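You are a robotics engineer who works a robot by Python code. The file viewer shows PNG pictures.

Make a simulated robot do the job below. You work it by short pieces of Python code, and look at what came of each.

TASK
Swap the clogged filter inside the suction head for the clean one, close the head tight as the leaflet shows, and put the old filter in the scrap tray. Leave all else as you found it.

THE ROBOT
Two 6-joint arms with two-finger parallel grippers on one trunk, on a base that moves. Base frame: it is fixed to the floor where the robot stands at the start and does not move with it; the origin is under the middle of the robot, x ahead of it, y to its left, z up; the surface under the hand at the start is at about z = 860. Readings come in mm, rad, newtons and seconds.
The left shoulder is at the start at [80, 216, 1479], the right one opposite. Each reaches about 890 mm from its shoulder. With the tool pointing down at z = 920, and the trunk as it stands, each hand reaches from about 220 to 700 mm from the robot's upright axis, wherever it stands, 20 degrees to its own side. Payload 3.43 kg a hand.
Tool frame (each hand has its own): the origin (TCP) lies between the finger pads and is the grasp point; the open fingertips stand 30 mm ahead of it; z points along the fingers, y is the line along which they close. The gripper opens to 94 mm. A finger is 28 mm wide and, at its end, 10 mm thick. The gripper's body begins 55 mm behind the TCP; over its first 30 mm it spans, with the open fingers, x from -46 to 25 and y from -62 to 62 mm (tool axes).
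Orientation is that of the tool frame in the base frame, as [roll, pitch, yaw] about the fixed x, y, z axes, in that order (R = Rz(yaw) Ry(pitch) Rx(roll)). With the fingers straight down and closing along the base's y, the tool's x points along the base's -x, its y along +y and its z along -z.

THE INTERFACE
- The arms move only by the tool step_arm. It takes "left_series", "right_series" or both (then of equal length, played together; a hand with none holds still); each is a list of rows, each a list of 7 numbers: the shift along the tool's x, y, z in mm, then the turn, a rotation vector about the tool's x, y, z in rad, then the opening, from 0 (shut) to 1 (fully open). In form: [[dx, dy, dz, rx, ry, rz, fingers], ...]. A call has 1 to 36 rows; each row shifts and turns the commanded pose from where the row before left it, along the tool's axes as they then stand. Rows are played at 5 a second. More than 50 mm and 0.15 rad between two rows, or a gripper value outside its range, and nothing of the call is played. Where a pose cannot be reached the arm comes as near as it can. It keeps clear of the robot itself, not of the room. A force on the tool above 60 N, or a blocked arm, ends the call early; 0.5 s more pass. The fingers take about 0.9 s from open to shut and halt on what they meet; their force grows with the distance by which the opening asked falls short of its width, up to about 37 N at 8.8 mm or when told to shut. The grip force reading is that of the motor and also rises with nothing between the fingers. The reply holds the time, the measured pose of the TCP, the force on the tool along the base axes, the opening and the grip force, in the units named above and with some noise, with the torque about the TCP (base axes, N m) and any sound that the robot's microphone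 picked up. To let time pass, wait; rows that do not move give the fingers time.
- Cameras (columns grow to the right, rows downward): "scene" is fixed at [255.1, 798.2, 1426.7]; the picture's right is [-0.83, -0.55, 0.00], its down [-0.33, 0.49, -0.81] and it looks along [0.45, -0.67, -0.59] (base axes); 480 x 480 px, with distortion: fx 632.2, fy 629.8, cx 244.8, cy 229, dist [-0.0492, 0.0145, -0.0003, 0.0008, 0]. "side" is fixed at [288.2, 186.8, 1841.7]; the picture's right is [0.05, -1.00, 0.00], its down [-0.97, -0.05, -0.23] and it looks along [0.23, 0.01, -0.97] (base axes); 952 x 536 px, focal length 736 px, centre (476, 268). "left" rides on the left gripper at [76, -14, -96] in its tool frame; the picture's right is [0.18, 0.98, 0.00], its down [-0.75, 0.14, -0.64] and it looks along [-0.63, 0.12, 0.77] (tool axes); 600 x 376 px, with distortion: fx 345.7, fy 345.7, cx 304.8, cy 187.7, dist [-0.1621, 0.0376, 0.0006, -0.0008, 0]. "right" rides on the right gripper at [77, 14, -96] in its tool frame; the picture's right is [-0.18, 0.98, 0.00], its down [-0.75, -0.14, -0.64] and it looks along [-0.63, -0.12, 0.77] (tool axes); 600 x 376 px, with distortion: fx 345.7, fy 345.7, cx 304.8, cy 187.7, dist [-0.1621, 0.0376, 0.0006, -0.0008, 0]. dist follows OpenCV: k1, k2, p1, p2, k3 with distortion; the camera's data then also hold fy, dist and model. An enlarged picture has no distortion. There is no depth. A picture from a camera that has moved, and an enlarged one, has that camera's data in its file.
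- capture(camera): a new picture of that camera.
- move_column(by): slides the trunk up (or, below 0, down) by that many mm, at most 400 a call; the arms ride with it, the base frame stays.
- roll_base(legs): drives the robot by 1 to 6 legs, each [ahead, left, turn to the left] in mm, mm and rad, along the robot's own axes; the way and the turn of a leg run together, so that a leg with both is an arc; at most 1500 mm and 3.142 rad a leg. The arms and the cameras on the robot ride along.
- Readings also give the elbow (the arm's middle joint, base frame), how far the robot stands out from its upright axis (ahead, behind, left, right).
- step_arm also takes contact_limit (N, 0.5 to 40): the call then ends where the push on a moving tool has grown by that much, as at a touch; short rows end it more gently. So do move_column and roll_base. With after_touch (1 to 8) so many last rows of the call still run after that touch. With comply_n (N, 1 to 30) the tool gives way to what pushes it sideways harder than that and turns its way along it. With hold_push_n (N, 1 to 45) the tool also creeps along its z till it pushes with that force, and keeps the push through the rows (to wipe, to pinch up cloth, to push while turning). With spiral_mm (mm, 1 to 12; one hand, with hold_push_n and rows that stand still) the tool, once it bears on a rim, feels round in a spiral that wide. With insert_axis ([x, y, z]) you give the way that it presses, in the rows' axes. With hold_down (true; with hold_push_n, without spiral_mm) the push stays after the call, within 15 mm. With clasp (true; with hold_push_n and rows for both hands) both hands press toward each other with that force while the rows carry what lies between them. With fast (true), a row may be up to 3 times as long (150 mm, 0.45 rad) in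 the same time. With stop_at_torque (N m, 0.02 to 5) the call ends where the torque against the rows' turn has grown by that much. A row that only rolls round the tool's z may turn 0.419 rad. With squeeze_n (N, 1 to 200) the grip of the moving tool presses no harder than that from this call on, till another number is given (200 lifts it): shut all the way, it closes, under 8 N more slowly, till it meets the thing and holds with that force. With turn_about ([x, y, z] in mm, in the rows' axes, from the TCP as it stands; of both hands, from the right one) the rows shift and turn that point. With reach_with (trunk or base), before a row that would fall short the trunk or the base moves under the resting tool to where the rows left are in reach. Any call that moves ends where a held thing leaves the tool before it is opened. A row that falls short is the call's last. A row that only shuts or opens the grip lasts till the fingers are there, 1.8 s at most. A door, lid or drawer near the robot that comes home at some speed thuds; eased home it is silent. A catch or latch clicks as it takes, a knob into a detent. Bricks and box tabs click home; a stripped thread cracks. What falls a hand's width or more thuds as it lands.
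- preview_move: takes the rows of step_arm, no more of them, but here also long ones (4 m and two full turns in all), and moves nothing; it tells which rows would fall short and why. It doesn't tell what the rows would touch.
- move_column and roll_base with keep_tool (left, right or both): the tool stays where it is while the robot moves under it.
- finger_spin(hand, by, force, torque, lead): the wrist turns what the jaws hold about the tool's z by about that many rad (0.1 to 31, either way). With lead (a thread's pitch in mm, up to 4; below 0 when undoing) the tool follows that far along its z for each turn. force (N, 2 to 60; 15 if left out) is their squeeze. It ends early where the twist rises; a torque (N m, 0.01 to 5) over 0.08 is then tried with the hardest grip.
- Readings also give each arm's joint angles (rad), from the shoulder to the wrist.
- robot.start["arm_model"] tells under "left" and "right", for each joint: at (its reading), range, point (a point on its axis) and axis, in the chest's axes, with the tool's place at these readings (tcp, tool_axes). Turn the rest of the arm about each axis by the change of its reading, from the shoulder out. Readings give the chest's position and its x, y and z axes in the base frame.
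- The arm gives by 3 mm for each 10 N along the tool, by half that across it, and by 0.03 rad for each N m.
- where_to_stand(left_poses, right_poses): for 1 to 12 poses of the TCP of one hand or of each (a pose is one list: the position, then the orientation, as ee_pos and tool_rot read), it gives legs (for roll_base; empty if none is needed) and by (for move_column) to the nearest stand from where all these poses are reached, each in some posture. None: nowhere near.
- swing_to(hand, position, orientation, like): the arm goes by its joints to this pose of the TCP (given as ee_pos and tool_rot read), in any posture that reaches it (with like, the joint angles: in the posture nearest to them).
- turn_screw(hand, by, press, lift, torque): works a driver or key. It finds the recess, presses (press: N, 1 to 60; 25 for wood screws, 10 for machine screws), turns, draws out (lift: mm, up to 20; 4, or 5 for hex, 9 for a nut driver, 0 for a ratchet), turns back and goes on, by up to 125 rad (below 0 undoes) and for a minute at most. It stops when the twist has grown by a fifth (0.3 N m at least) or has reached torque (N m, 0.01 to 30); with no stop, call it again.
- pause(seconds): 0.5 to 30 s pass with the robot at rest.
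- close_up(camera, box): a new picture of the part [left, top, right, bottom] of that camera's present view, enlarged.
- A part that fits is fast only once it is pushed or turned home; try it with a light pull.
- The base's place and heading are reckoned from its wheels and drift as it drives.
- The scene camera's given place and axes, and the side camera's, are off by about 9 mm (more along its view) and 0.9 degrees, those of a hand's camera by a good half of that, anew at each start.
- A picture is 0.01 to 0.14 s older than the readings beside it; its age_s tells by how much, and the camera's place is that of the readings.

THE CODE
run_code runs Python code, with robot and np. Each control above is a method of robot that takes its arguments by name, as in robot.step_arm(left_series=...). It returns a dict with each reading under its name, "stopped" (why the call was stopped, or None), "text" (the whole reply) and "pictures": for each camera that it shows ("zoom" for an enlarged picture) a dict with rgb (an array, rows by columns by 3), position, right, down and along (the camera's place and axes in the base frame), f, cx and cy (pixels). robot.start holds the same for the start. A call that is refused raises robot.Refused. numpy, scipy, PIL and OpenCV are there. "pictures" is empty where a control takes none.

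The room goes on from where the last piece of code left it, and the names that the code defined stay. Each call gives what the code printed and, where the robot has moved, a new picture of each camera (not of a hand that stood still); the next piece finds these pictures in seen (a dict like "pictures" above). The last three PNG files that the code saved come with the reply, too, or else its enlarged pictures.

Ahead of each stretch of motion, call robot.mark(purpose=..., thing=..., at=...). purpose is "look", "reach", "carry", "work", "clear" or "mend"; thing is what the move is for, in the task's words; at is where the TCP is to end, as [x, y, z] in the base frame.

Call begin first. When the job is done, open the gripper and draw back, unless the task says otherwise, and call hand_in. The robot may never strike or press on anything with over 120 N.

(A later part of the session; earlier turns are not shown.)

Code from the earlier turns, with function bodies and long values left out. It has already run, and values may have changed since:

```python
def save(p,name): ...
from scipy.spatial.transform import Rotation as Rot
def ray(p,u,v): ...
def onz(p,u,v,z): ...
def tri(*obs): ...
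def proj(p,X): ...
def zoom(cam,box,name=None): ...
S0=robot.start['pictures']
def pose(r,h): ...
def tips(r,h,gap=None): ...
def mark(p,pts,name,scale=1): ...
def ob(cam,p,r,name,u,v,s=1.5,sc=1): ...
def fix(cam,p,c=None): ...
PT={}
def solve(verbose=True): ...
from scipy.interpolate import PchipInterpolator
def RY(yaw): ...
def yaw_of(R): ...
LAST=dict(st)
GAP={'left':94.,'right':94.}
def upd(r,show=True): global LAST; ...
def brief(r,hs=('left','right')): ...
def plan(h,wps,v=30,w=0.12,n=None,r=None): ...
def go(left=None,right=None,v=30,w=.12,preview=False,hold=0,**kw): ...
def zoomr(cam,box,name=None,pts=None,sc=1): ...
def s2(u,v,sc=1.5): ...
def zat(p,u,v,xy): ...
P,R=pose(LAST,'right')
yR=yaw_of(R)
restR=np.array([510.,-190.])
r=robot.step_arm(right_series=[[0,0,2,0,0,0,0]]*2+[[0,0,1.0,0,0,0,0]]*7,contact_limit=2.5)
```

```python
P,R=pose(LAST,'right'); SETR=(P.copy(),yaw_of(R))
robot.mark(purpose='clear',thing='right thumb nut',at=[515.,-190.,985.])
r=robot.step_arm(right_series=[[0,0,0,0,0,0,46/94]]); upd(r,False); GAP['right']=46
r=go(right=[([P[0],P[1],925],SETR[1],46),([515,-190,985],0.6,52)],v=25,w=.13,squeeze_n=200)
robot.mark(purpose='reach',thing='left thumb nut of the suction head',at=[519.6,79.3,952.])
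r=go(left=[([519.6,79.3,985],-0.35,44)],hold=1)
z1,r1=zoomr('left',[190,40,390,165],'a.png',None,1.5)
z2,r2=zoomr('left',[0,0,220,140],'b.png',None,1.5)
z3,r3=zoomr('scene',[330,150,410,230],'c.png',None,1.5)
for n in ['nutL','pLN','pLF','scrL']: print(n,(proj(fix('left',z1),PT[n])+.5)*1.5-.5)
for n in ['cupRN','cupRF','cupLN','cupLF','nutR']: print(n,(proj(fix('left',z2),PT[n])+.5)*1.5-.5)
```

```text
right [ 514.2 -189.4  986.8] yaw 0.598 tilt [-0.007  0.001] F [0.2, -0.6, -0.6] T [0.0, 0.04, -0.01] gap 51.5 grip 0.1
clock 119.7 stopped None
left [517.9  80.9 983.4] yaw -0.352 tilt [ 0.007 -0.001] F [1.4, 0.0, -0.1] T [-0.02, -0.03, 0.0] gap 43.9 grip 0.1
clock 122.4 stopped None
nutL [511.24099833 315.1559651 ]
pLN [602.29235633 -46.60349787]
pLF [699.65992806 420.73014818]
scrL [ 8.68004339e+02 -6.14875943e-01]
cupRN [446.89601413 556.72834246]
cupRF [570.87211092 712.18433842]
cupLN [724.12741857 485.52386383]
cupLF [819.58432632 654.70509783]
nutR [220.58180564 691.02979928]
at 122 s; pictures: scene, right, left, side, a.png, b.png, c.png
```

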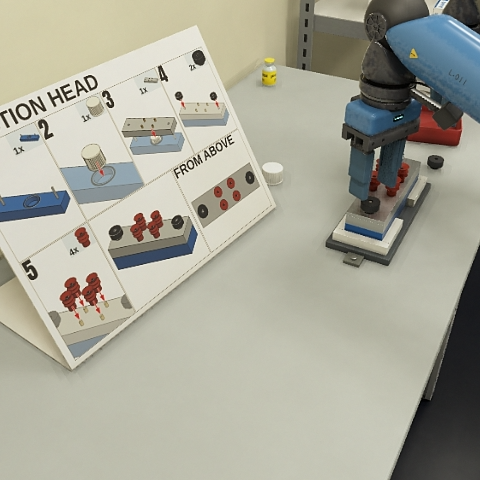

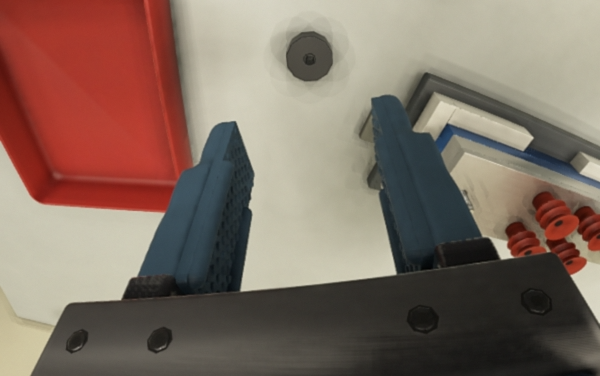

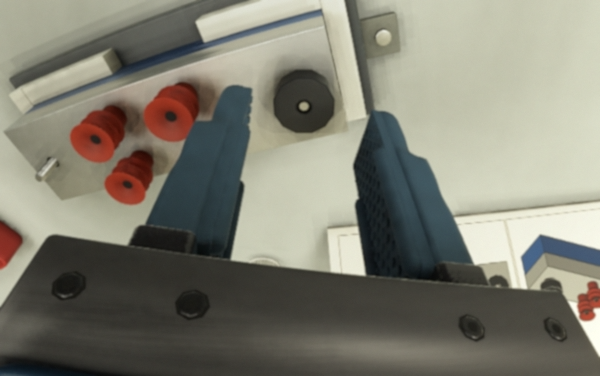

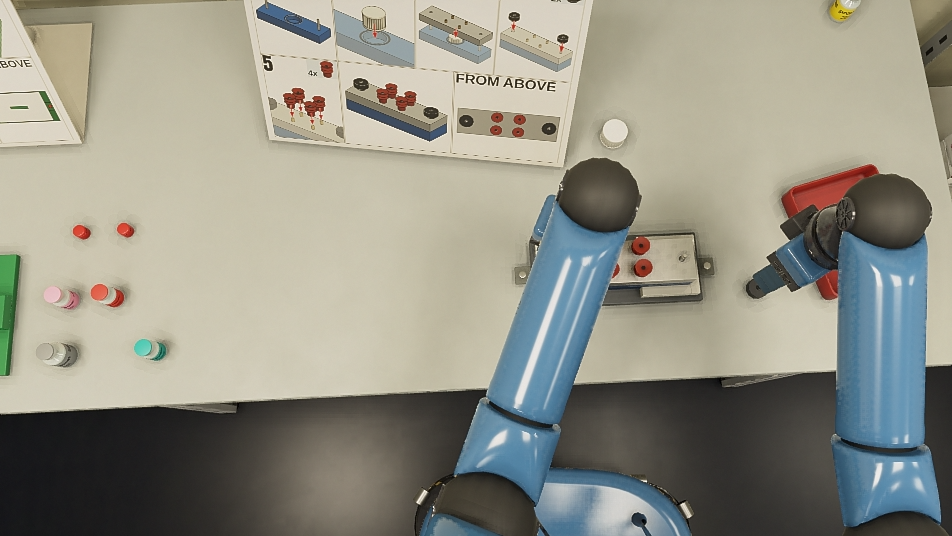

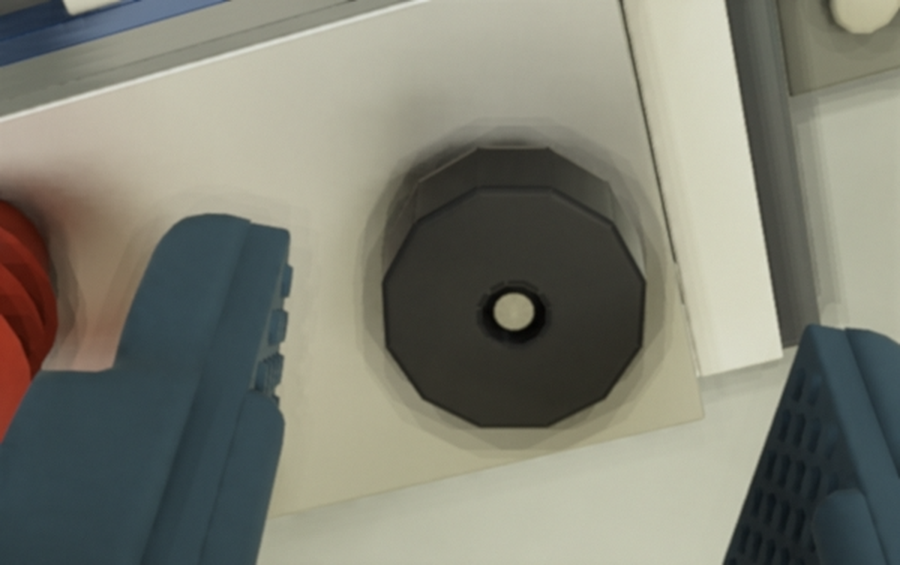

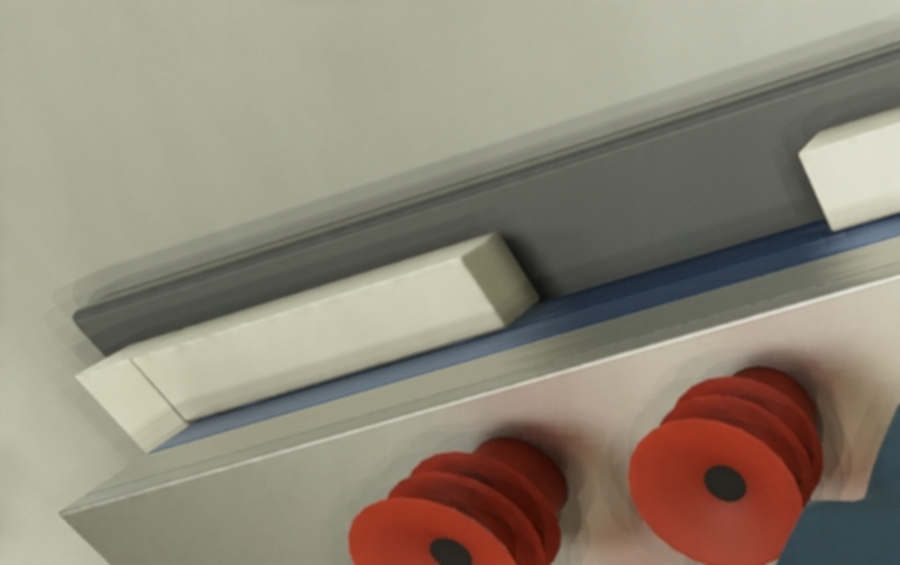

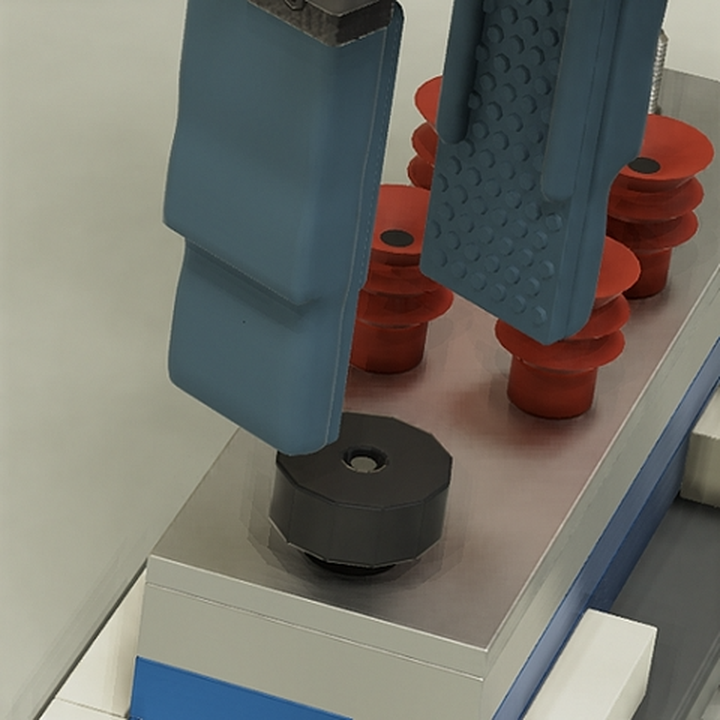

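```python
ob('left',z1,r1,'nutL',514,312,1.5,1.5);ob('left',z1,r1,'pLF',704,417,1.5,1.5)
ob('left',z2,r2,'cupLN',726,483,1.5,1.5);ob('left',z2,r2,'cupRN',450,554,2,1.5);ob('left',z2,r2,'pRN',60,514,2,1.5)
ob('left',z1,r1,('left',1,-1),290,229,2,1.5);ob('left',z1,r1,('left',1,1),807,324,2,1.5)
ob('scene',z3,r3,('left',-1,-1),420,272,2,1.5);ob('scene',z3,r3,('left',1,-1),546,346,2,1.5)
ob('scene',z3,r3,'nutL',364,464,1.5,1.5);ob('scene',z3,r3,'pLF',147,556,1.5,1.5);ob('scene',z3,r3,'pLN',487,649,1.5,1.5)
solve()
q=fix('left',z1)
V=np.array([onz(q,*s2(*uv),PT['nutL'][2]+1) for uv in [(476,186),(552,187),(613,223),(646,282),(644,347),(607,400),(547,427),(481,427),(421,399),(386,347),(383,281),(415,222)]])
c=V.mean(0);ang=np.arctan2(*(V-c)[:,[1,0]].T); a0=np.degrees(np.angle(np.exp(12j*ang).sum())/12); print(c,np.linalg.norm(V-c,axis=1).round(1),a0)
cands=np.radians(a0+15+30*np.arange(-4,3)); yL=cands[np.argmin(abs(cands+0.65))]; print('yaw',yL)
nL=(c[:2]+PT['nutL'][:2])/2
r=go(left=[([*nL,951.5],yL,42)],v=14,w=.08,contact_limit=8)
z4,r4=zoomr('left',[190,60,390,185],'a.png',None,1.5)
P,R=pose(r4,'left'); print(R.T@(PT['nutL']-P), ((proj(fix('left',z4),P+R@[0,0,18])+.5)*1.5-.5))
for k,X in tips(r4,'left').items(): print(k,((proj(fix('left',z4),X)+.5)*1.5-.5).round())
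```

```text
cost 40.47319464366369 finger [13.54 29.9   0.79]
scene [ 2.5 -2.6  4. ] [-0.2  -0.14  0.09]
side [ 2.3 -1.9 -6.7] [-0.19  0.18 -0.08]
left [-1.9  1.1 11.6] [-0.22  0.43 -0.15]
right [-0.6 -1.2  8.1] [ 0.13 -0.54 -0.22]
cupLF [539.5  23.7 939.3] [0.5 0.4 0.9]
cupLN [510.9  21.2 938.8] [0.4 0.3 0.8]
cupRF [543.5 -17.9 939.6] [0.5 0.3 0.9]
cupRN [514.7 -20.6 939.4] [0.4 0.3 0.8]
filt [724.9   6.2 884.9] [0.9 0.8 1.3]
lLL [705.8 173.9 910.8] [1.  0.7 1.3]
lLU [715.5 173.6 929.5] [1.6 0.6 2.6]
lRL [704.  143.9 910.9] [0.8 0.6 1.3]
lRU [714.5 143.2 929.2] [0.8 0.6 1.2]
lfc [678.1  85.1 870.7] [0.8 0.7 1.3]
lsc [675.1  76.  863.5] [0.8 0.7 1.3]
nutL [519.3  79.7 933. ] [0.4 0.3 0.8]
nutR [534.8 -75.6 933. ] [0.4 0.3 0.8]
pLF [545.4  99.2 916.5] [0.4 0.3 0.7]
pLN [490.4  93.4 916.4] [0.5 0.5 0.8]
pRF [564.1 -89.8 916.4] [0.5 0.4 0.8]
pRN [509.2 -95.1 916.7] [0.4 0.3 0.7]
scrL [515.  128.8 866.9] [0.7 0.7 1.3]
scrR [ 543.6 -127.8  855.2] [2.3 2.1 6.9]
  res ('left', ('left', -1, -1), array([-0.12,  1.76]))
  res ('scene', ('left', 1, -1), array([-0.72, -0.57]))
  res ('side', ('right', 1, -1), array([-0.2 , -1.02]))
  res ('side', ('left', 1, -1), array([-0.03, -0.79]))
  res ('scene', 'nutR', array([0.08, 0.8 ]))
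  res ('scene', 'cupLF', array([-0.15,  0.67]))
  res ('scene', 'pRF', array([ 0.97, -0.26]))
  res ('scene', 'pRN', array([-0.68,  0.51]))
  res ('left', ('left', 1, -1), array([ 0.53, -1.14]))
  res ('left', ('left', 1, 1), array([ 0.18, -1.28]))
  res ('scene', ('left', -1, -1), array([0.61, 0.63]))
  res ('scene', ('left', 1, -1), array([0.76, 0.63]))
[519.12544012  79.8180145  933.97171797] [14.1 14.  13.9 13.9 14.1 14.2 13.9 13.9 14.1 13.9 13.9 14. ] 5.654007845241898
yaw -0.6867171105643871
left [521.5  79.5 953.8] yaw -0.690 tilt [-0.009  0.003] F [-0.5, -0.4, -0.2] T [-0.02, -0.03, -0.02] gap 42.4 grip 0.0
clock 124.5 stopped None
[ 1.88737921 -1.04112321 20.83242856] [551.83536321 409.92075126]
(-1, -1, 0) [298. 425.]
(-1, -1, 1) [191. 408.]
(-1, 1, 0) [733. 493.]
(-1, 1, 1) [831. 508.]
(1, -1, 0) [331. 147.]
(1, -1, 1) [209. 125.]
(1, 1, 0) [825. 236.]
(1, 1, 1) [935. 256.]
at 125 s; pictures: scene, left, side, a.png
```

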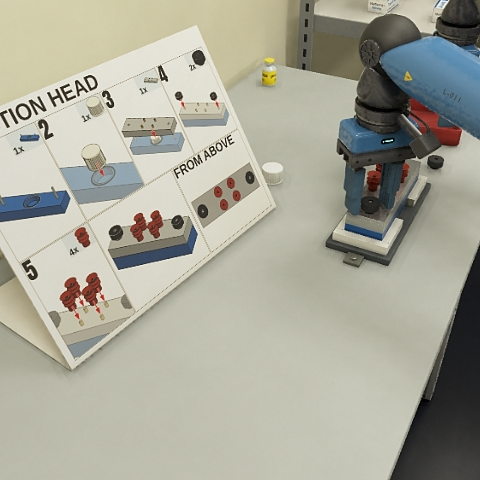

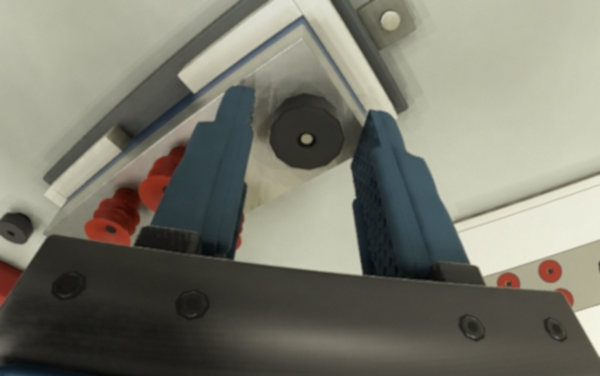

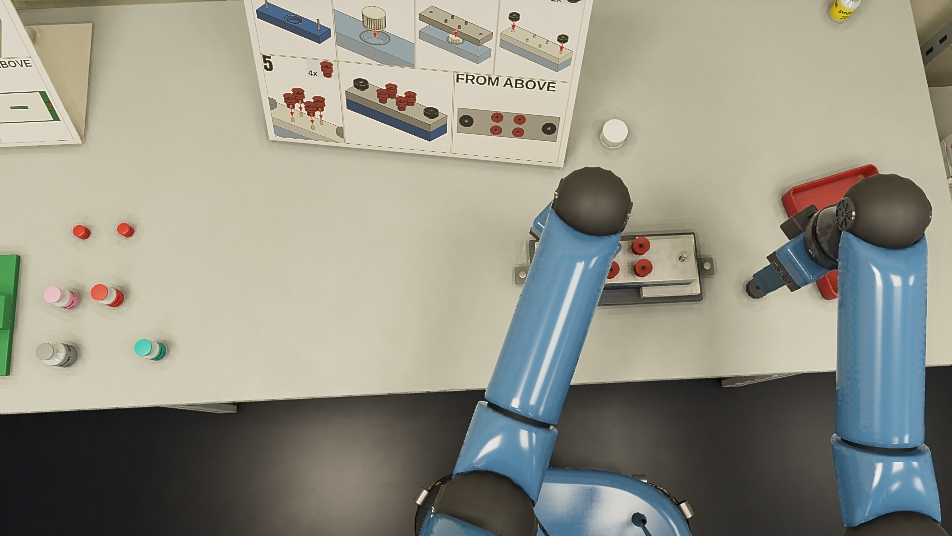

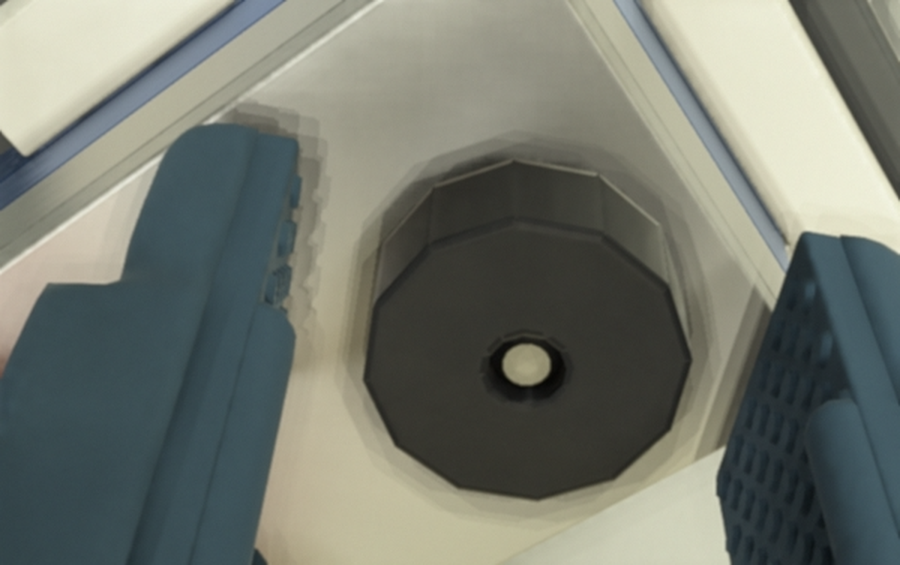

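```python
r=go(left=[([519.5,79.8,951.3],yL,38)],v=14,w=.08)
robot.mark(purpose='work',thing='left thumb nut: unscrew',at=[519.3,79.7,961.])
r=robot.finger_spin(hand='left',by=-31,force=15,torque=1.0,lead=-1.0); upd(r)
z6,r6=zoomr('left',[190,60,390,185],'a.png',None,1.5)
z7,r7=zoomr('scene',[330,150,410,230],'c.png',None,1.5)
```

```text
left [518.4  78.  949.1] yaw -0.682 tilt [0.003 0.001] F [-0.1, 0.2, -0.3] T [0.0, 0.01, -0.01] gap 38.3 grip 0.1
clock 125.4 stopped None
clock: 187.6
left_ee_pos: [518.6, 79.4, 952.1]
left_tool_rot: [3.13, 0.006, -0.853]
left_ft_force: [0.4, 0.3, 0.0]
left_mean force: [-0.01, 0.17, 0.43]
left_wrist_torque: [-0.01, -0.02, -0.04]
left_finger_gap: 42.4
left_gripper_force: 0.0
left_joint angles: [-0.297, 0.3, 0.0, 1.433, 0.007, -1.744, 2.587]
left_elbow: [214.8, 174.2, 1141.6]
right_ee_pos: [514.2, -189.4, 986.8]
right_tool_rot: [-3.136, -0.005, -2.544]
right_ft_force: [0.4, -0.2, 0.6]
right_mean force: [0.16, -0.04, 0.33]
right_wrist_torque: [-0.03, -0.01, -0.02]
right_finger_gap: 51.5
right_gripper_force: 0.1
right_joint angles: [-0.065, 0.237, 0.0, 1.625, -0.007, -1.864, -0.536]
right_elbow: [201.4, -208.8, 1134.2]
trunk travel left (down, up): [-810.0, 30.0]
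robot x, y, heading: [1.6, -1.0, 0.007]
stands out: [608.0, 332.0, 304.0, 305.0]
chest position: [-0.4, -0.9, 1478.7]
chest axes: [[1.0, 0.0, -0.0002], [0.0, 1.0, 0.0001], [0.0002, -0.0001, 1.0]]
fingers rolled: -15.533
strokes: 6
at 188 s; pictures: scene, left, side, a.png, c.png
```

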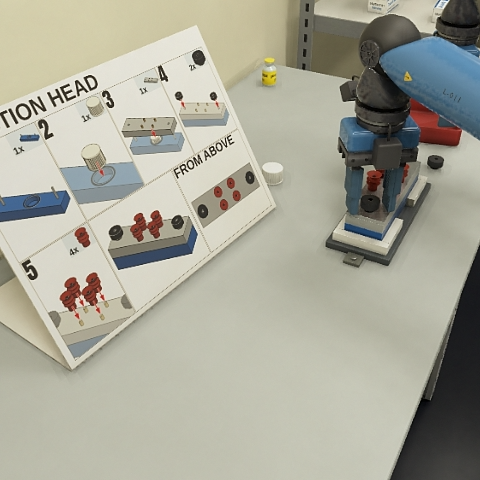

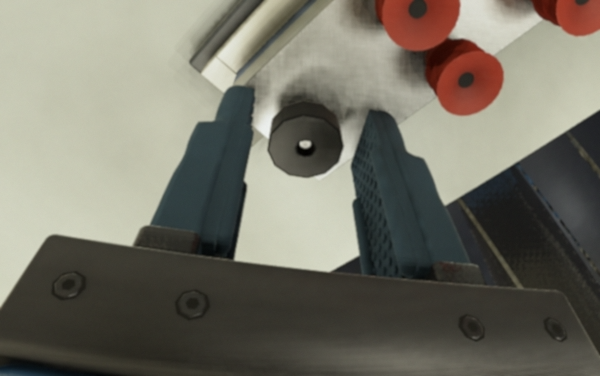

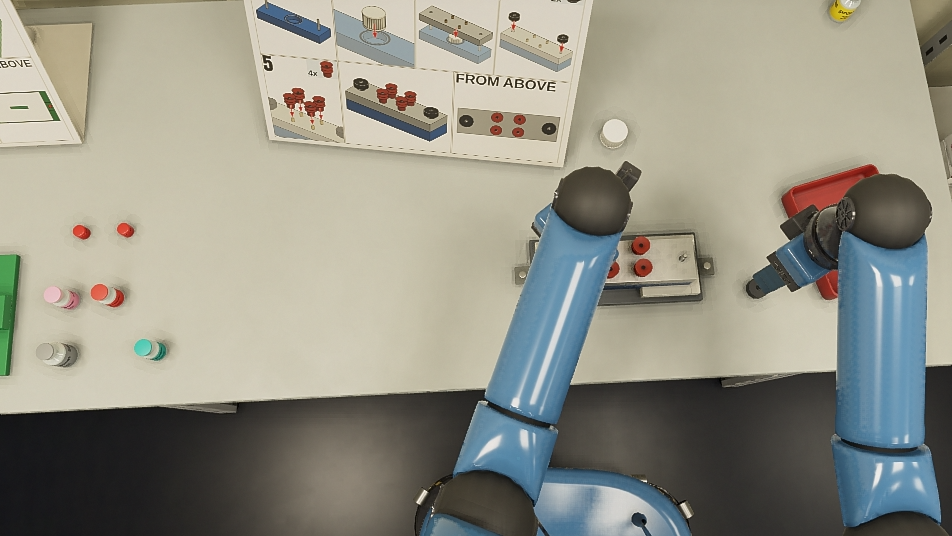

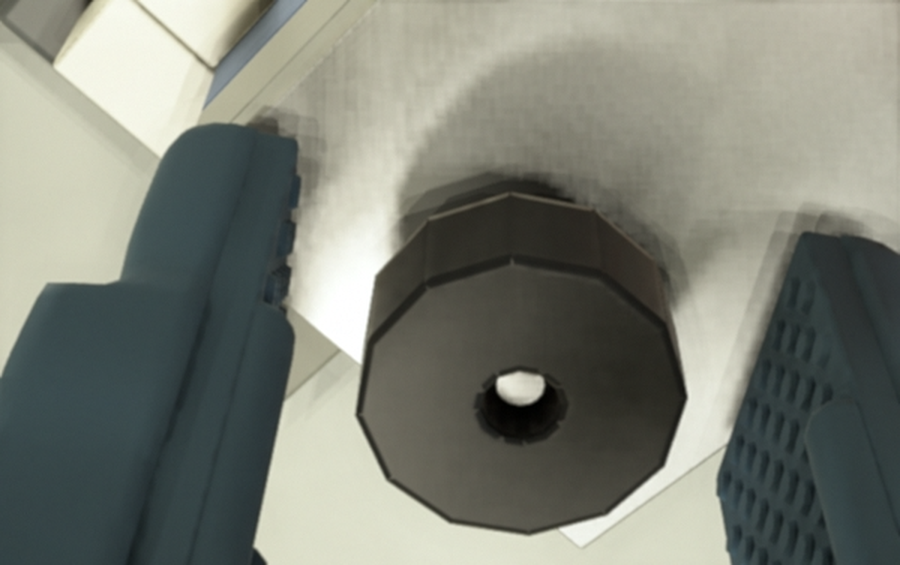

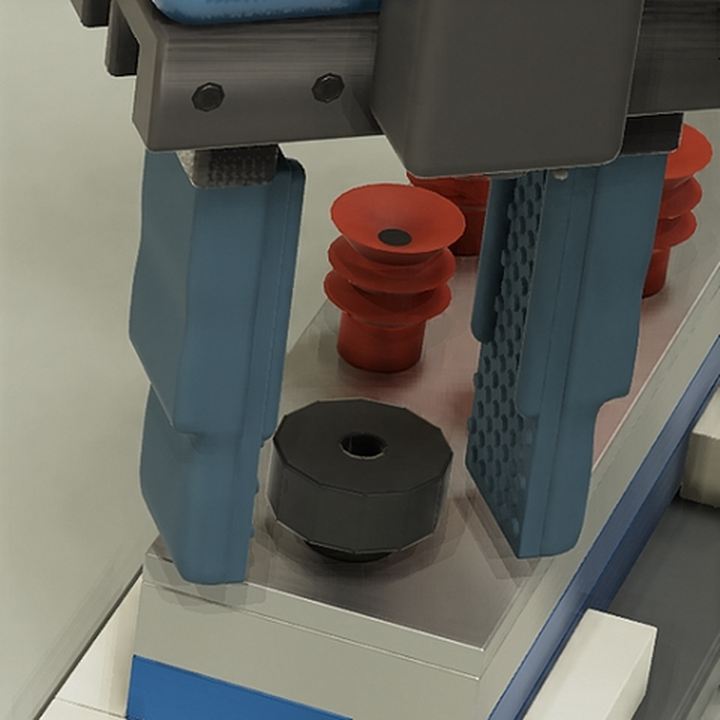

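```python
r=robot.finger_spin(hand='left',by=-20,force=15,lead=-1.0); upd(r)
z6,r6=zoomr('left',[190,60,390,185],'a.png',None,1.5)
z7,r7=zoomr('scene',[330,150,410,230],'c.png',None,1.5)
```

```text
clock: 244.3
left_ee_pos: [517.8, 79.8, 960.4]
left_tool_rot: [3.131, 0.004, -0.85]
left_ft_force: [0.3, -0.5, 0.0]
left_wrist_torque: [0.03, -0.01, -0.01]
left_finger_gap: 27.0
left_gripper_force: 13.0
left_joint angles: [-0.297, 0.3, 0.0, 1.454, 0.007, -1.761, 2.588]
left_elbow: [214.8, 174.2, 1141.6]
right_ee_pos: [514.3, -189.4, 986.8]
right_tool_rot: [-3.136, -0.005, -2.544]
right_ft_force: [-0.6, 0.2, 0.4]
right_wrist_torque: [-0.02, 0.03, 0.0]
right_finger_gap: 51.5
right_gripper_force: 0.1
right_joint angles: [-0.065, 0.237, 0.0, 1.625, -0.007, -1.864, -0.536]
right_elbow: [201.4, -208.8, 1134.2]
trunk travel left (down, up): [-810.0, 30.0]
robot x, y, heading: [1.6, -1.0, 0.007]
stands out: [609.0, 332.0, 304.0, 305.0]
chest position: [-0.3, -0.8, 1478.7]
chest axes: [[1.0, 0.0, -0.0002], [0.0, 1.0, 0.0], [0.0002, 0.0, 1.0]]
fingers rolled: -12.566
strokes: 5
stopped: it has come off its thread and is still held
at 244 s; pictures: scene, left, side, a.png, c.png
```

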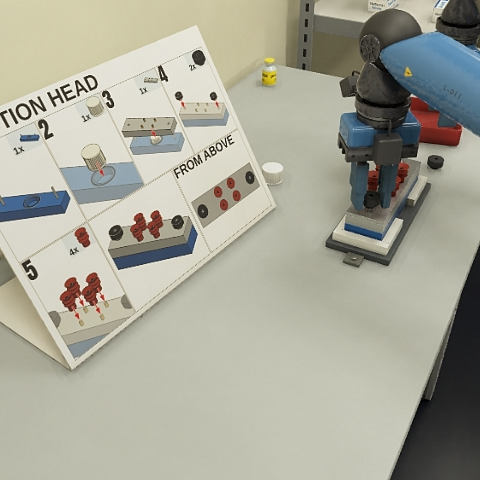

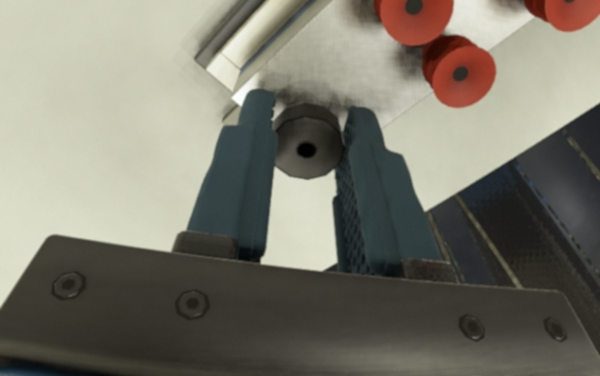

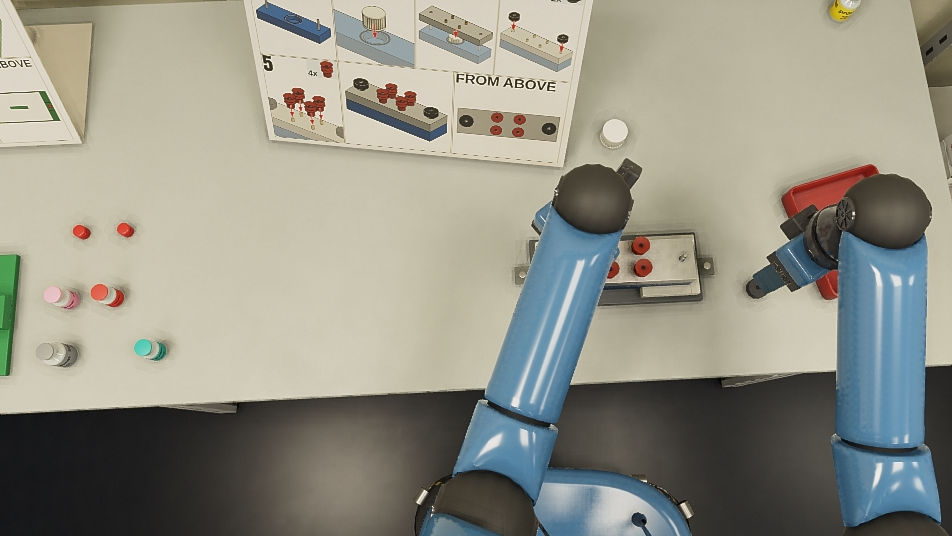

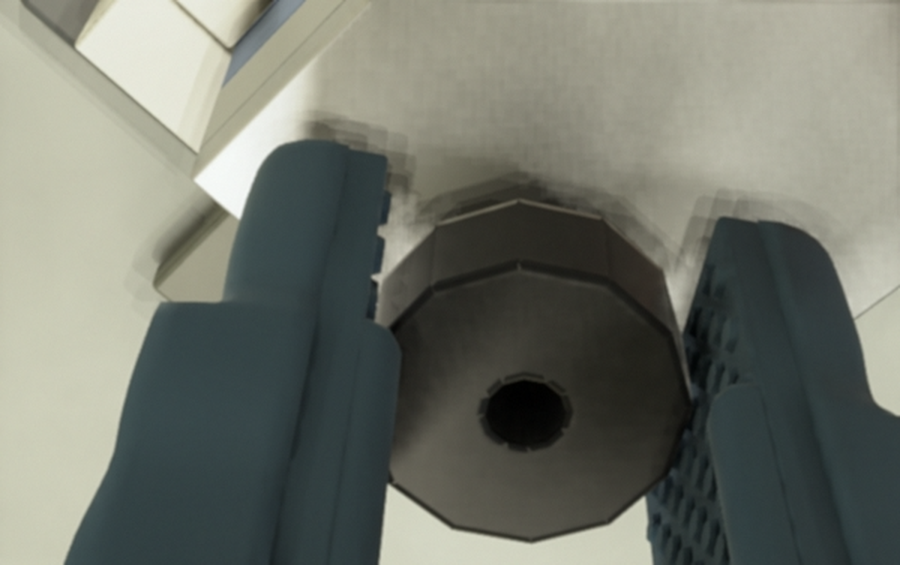

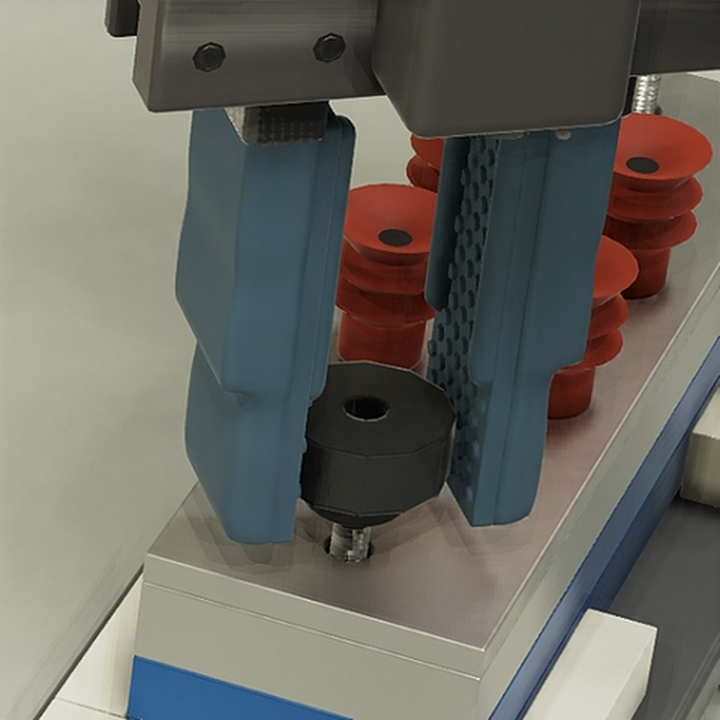

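```python
CMD={}
def plan(h,wps,v=30,w=0.12,n=None,r=None):
    P,R=CMD[h] if h in CMD else pose(LAST,h)
    y0=yaw_of(R); tilt=Rot.from_matrix(R@RY(y0).T).as_rotvec()
    K=[np.r_[P,y0,GAP[h]]]
    for p,y,g in wps: K.append(np.r_[p,K[-1][3] if y is None else y,K[-1][4] if g is None else g])
    K=np.array(K); d=np.maximum.reduce([np.linalg.norm(np.diff(K[:,:3],axis=0),axis=1)/v,np.abs(np.diff(K[:,3]))/w,np.full(len(K)-1,.5)])
    s=np.r_[0,np.cumsum(d)]; f=PchipInterpolator(s,K)
    N=n or max(2,int(np.ceil(s[-1]*1.25))+1)
    while True:
        t=np.arange(1,N+1)/N; a=min(.3,2.5/N)
        e=np.where(t<a,t*t/(2*a),np.where(t>1-a,(1-a)-(1-t)**2/(2*a),t-a/2))/(1-a)
        Q=f(e*s[-1]); rows=[];p0,R0=P,R
        for q,ee in zip(Q,e):
            R1=Rot.from_rotvec(tilt*(1-ee)).as_matrix()@RY(q[3])
            rows.append([*(R0.T@(q[:3]-p0)),*Rot.from_matrix(R0.T@R1).as_rotvec(),float(np.clip(q[4]/94,0,1))]); p0,R0=q[:3],R1
        A=np.array(rows)
        if np.linalg.norm(A[:,:3],axis=1).max()<49 and np.linalg.norm(A[:,3:6],axis=1).max()<.148: break
        N+=1
    return A.tolist(),K[-1][4],(p0,R0)
def go(left=None,right=None,v=30,w=.12,preview=False,hold=0,**kw):
    W={h:x for h,x in(('left',left),('right',right)) if x}
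    n=max(len(plan(h,x,v,w)[0]) for h,x in W.items())
    PL={h:plan(h,x,v,w,n) for h,x in W.items()}
    args={h+'_series':p[0]+[[0]*6+[p[0][-1][6]]]*hold for h,p in PL.items()}
    if preview: 
        print(n,robot.preview_move(**args)['text']); return
    r=robot.step_arm(**args,**kw); upd(r,False)
    for h in PL:
        GAP[h]=PL[h][1]; CMD[h]=PL[h][2]
        if r['stopped']:
            p=CMD[h][0].copy(); p[2]=r[h+'_ee_pos'][2]
            if np.linalg.norm(p-r[h+'_ee_pos'])<4: CMD[h]=(p,CMD[h][1])
            else: del CMD[h]
    brief(r,W.keys()); return r
def down(h,d,lim=2.5,step=1.2,**kw):
    n=int(np.ceil(d/step)); r=robot.step_arm(**{h+'_series':[[0,0,d/n,0,0,0,GAP[h]/94]]*n},contact_limit=lim,**kw); upd(r,False)
    p,R=CMD[h]; p=p.copy(); p[2]=r[h+'_ee_pos'][2] if r['stopped'] else p[2]-d; CMD[h]=(p,R); brief(r,[h]); return r
def grip(h,g,**kw):
    r=robot.step_arm(**{h+'_series':[[0,0,0,0,0,0,g/94]]},**kw); GAP[h]=g; upd(r,False); brief(r,[h]); return r
brief(LAST)
P,R=pose(LAST,'left'); yl=yaw_of(R); OFF_L=P.copy()
CMD['left']=(np.array([518.2,79.4,960.6]),RY(yl)); GAP['left']=0
restL=np.array([490.,185.])
robot.mark(purpose='carry',thing='left thumb nut',at=[490.,185.,893.])
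r=go(left=[([518.2,79.4,977],yl,0)],v=12,squeeze_n=15,contact_limit=8)
if not r['stopped']:
    r=go(left=[([505,130,975],yl-.2,0),([*restL,935],1.80,0),([*restL,900],1.77,0)],v=25,w=.13)
    r=down('left',10)
z7,r7=zoomr('scene',[295,225,375,305],'c.png',None,1.5)
```

```text
left [517.8  79.8 960.4] yaw 2.292 tilt [-0.004  0.011] F [0.3, -0.5, 0.0] T [0.03, -0.01, -0.01] gap 27.0 grip 13.0
right [ 514.3 -189.4  986.8] yaw 0.598 tilt [-0.007  0.001] F [-0.6, 0.2, 0.4] T [-0.02, 0.03, 0.0] gap 51.5 grip 0.1
clock 244.3 stopped it has come off its thread and is still held
left [519.6  79.6 977. ] yaw 2.292 tilt [-0.004  0.011] F [0.4, -1.5, 0.0] T [0.02, -0.04, -0.03] gap 27.0 grip 13.4
clock 245.5 stopped None
left [490.4 185.5 897.7] yaw 1.772 tilt [-0.008  0.008] F [0.1, -0.5, 0.3] T [0.02, 0.0, 0.0] gap 27.0 grip 13.3
clock 247.6 stopped None
left [490.1 183.7 892.5] yaw 1.772 tilt [-0.008  0.008] F [-0.3, -0.5, -0.1] T [-0.02, -0.01, -0.06] gap 27.0 grip 13.6
clock 249.7 stopped stopped in row 8 (left hand): the force on the tool changed by as much as was asked; the commanded pose now lies on the row's line, as far along as the tool got
at 250 s; pictures: scene, left, side, c.png
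```

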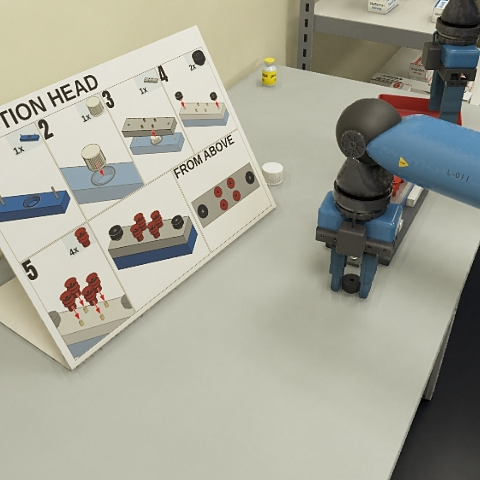

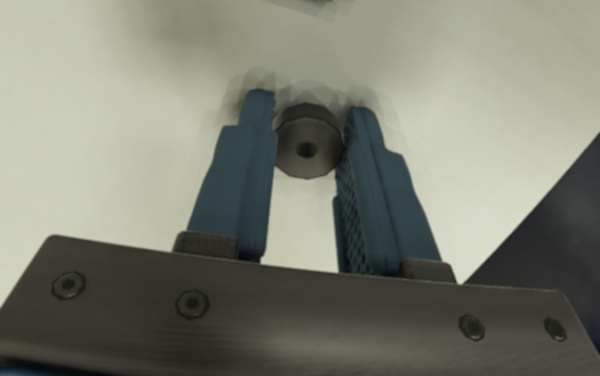

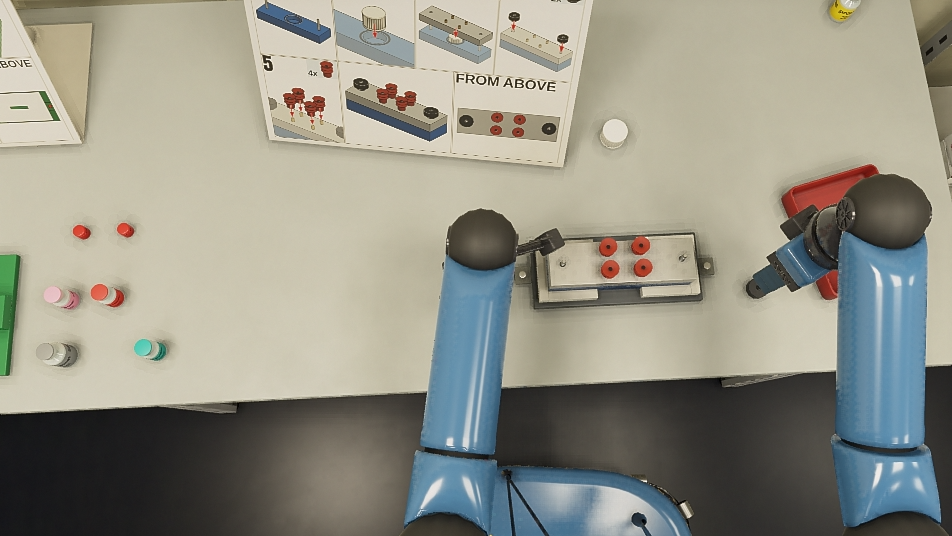

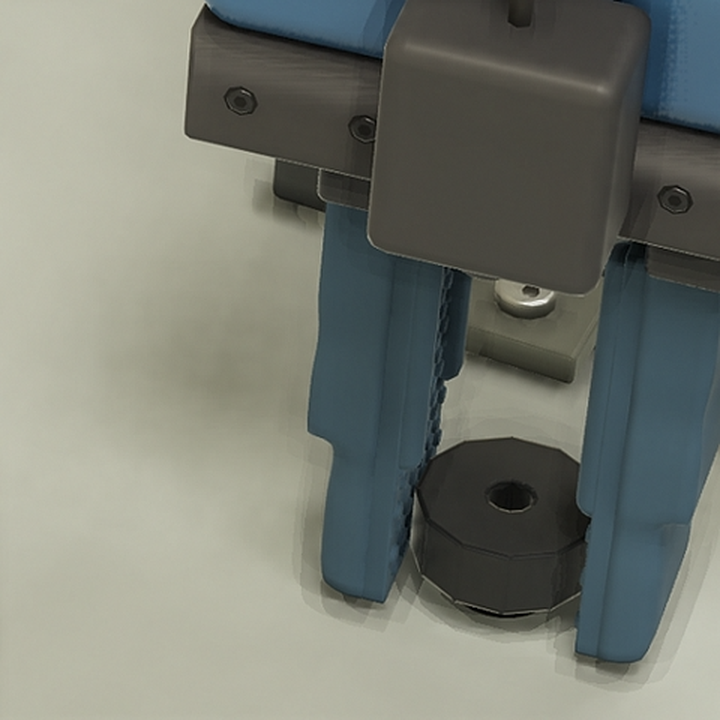

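```python
P,R=pose(LAST,'left'); SETL=(P.copy(),yaw_of(R))
zd2=zoom('side',[500,200,730,330],'b.png')
CMD['left']=(CMD['left'][0],Rot.from_rotvec([-0.005,0.008,0]).as_matrix()@RY(1.771))
robot.mark(purpose='clear',thing='left thumb nut',at=[490.,185.,930.])
grip('left',44)
pc=np.mean([PT[k] for k in('pLF','pLN','pRF','pRN')],0); print(pc)
robot.mark(purpose='reach',thing='top plate of the suction head',at=[float(pc[0]),float(pc[1]),931.])
r=go(left=[([490,185,925],1.77,46),([498,150,985],1.74,66),([pc[0],pc[1],988],1.67,78)],v=28,squeeze_n=200)
z1,r1=zoomr('left',[150,0,450,188],'a.png',None,1.5)
z3,r3=zoomr('scene',[330,130,440,240],'c.png',None,1.5)
for n in ['cupRN','cupRF','cupLN','cupLF','nutL','pLF','pLN']: print(n,(proj(fix('left',z1),PT[n])+.5)*1.5-.5)
```

```text
left [490.4 183.7 892. ] yaw 1.772 tilt [-0.008  0.008] F [0.2, 0.6, 0.5] T [0.0, -0.02, 0.0] gap 44.1 grip 0.0
clock 250.4 stopped None
[527.27401001   1.93576103 916.48730979]
left [528.7   1.8 986.3] yaw 1.670 tilt [0.002 0.003] F [0.2, -0.2, -0.3] T [-0.01, -0.01, -0.02] gap 77.2 grip 0.0
clock 253.5 stopped None
cupRN [601.74938565 237.91626914]
cupRF [403.10547864 199.07381393]
cupLN [531.26455967 471.58466957]
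cupLF [365.77346311 445.25409959]
nutL [402.2018109  663.54607953]
pLF [276.90629265 646.08467461]
pLN [507.48186362 675.06993414]
at 253 s; pictures: scene, left, side, b.png, a.png, c.png
```

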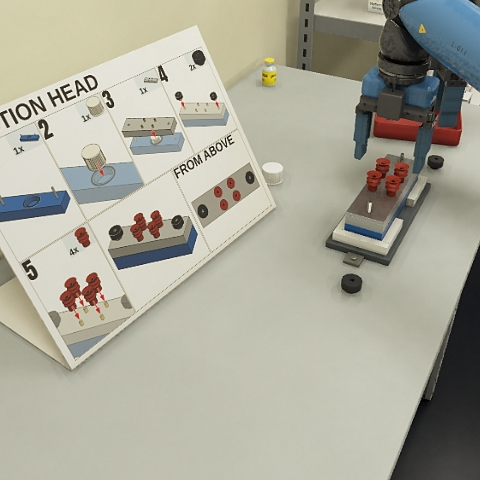

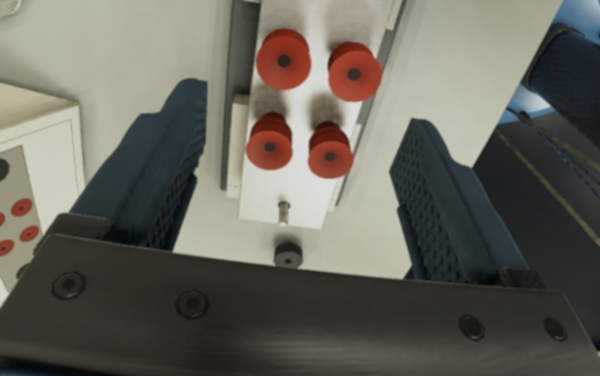

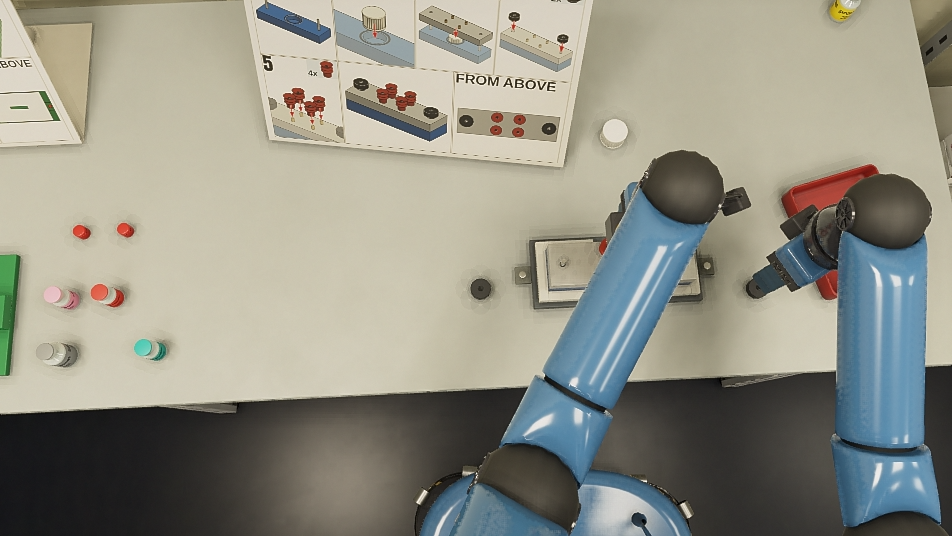

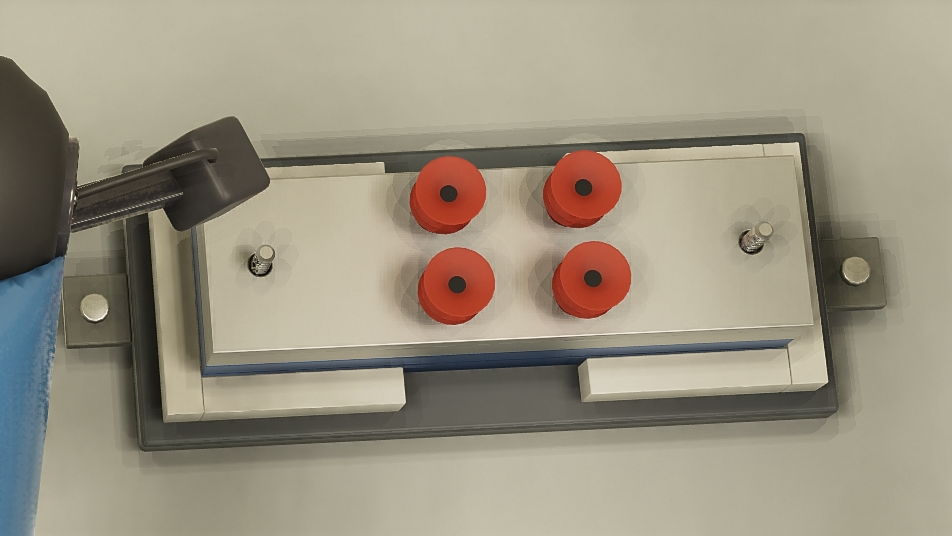

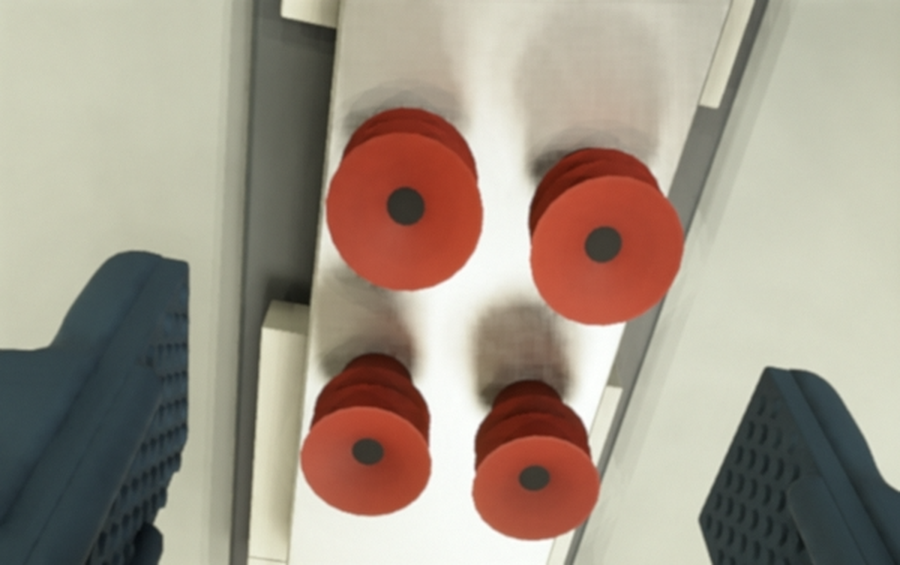

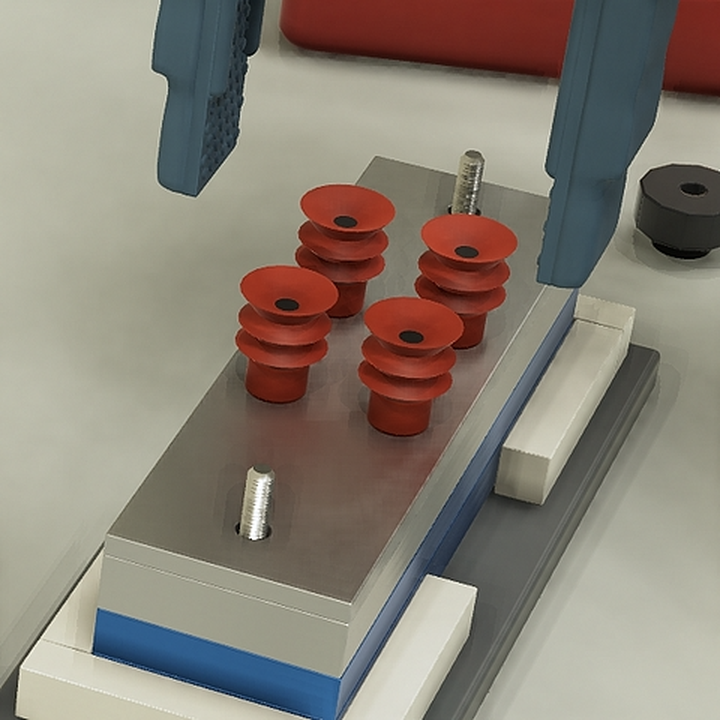

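```python
r=go(left=[([526.8,2.3,931.0],1.67,70)],v=16,contact_limit=8)
z3,r3=zoomr('scene',[345,145,435,235],'c.png',None,1.5)
z1,r1=zoomr('left',[120,0,500,240],'a.png',None,1.5)
```

```text
left [528.9   2.4 930.8] yaw 1.667 tilt [-0.006 -0.002] F [-0.1, 0.0, 1.1] T [-0.01, 0.0, 0.01] gap 70.0 grip 0.0
clock 256.3 stopped None
at 256 s; pictures: scene, left, side, c.png, a.png
```

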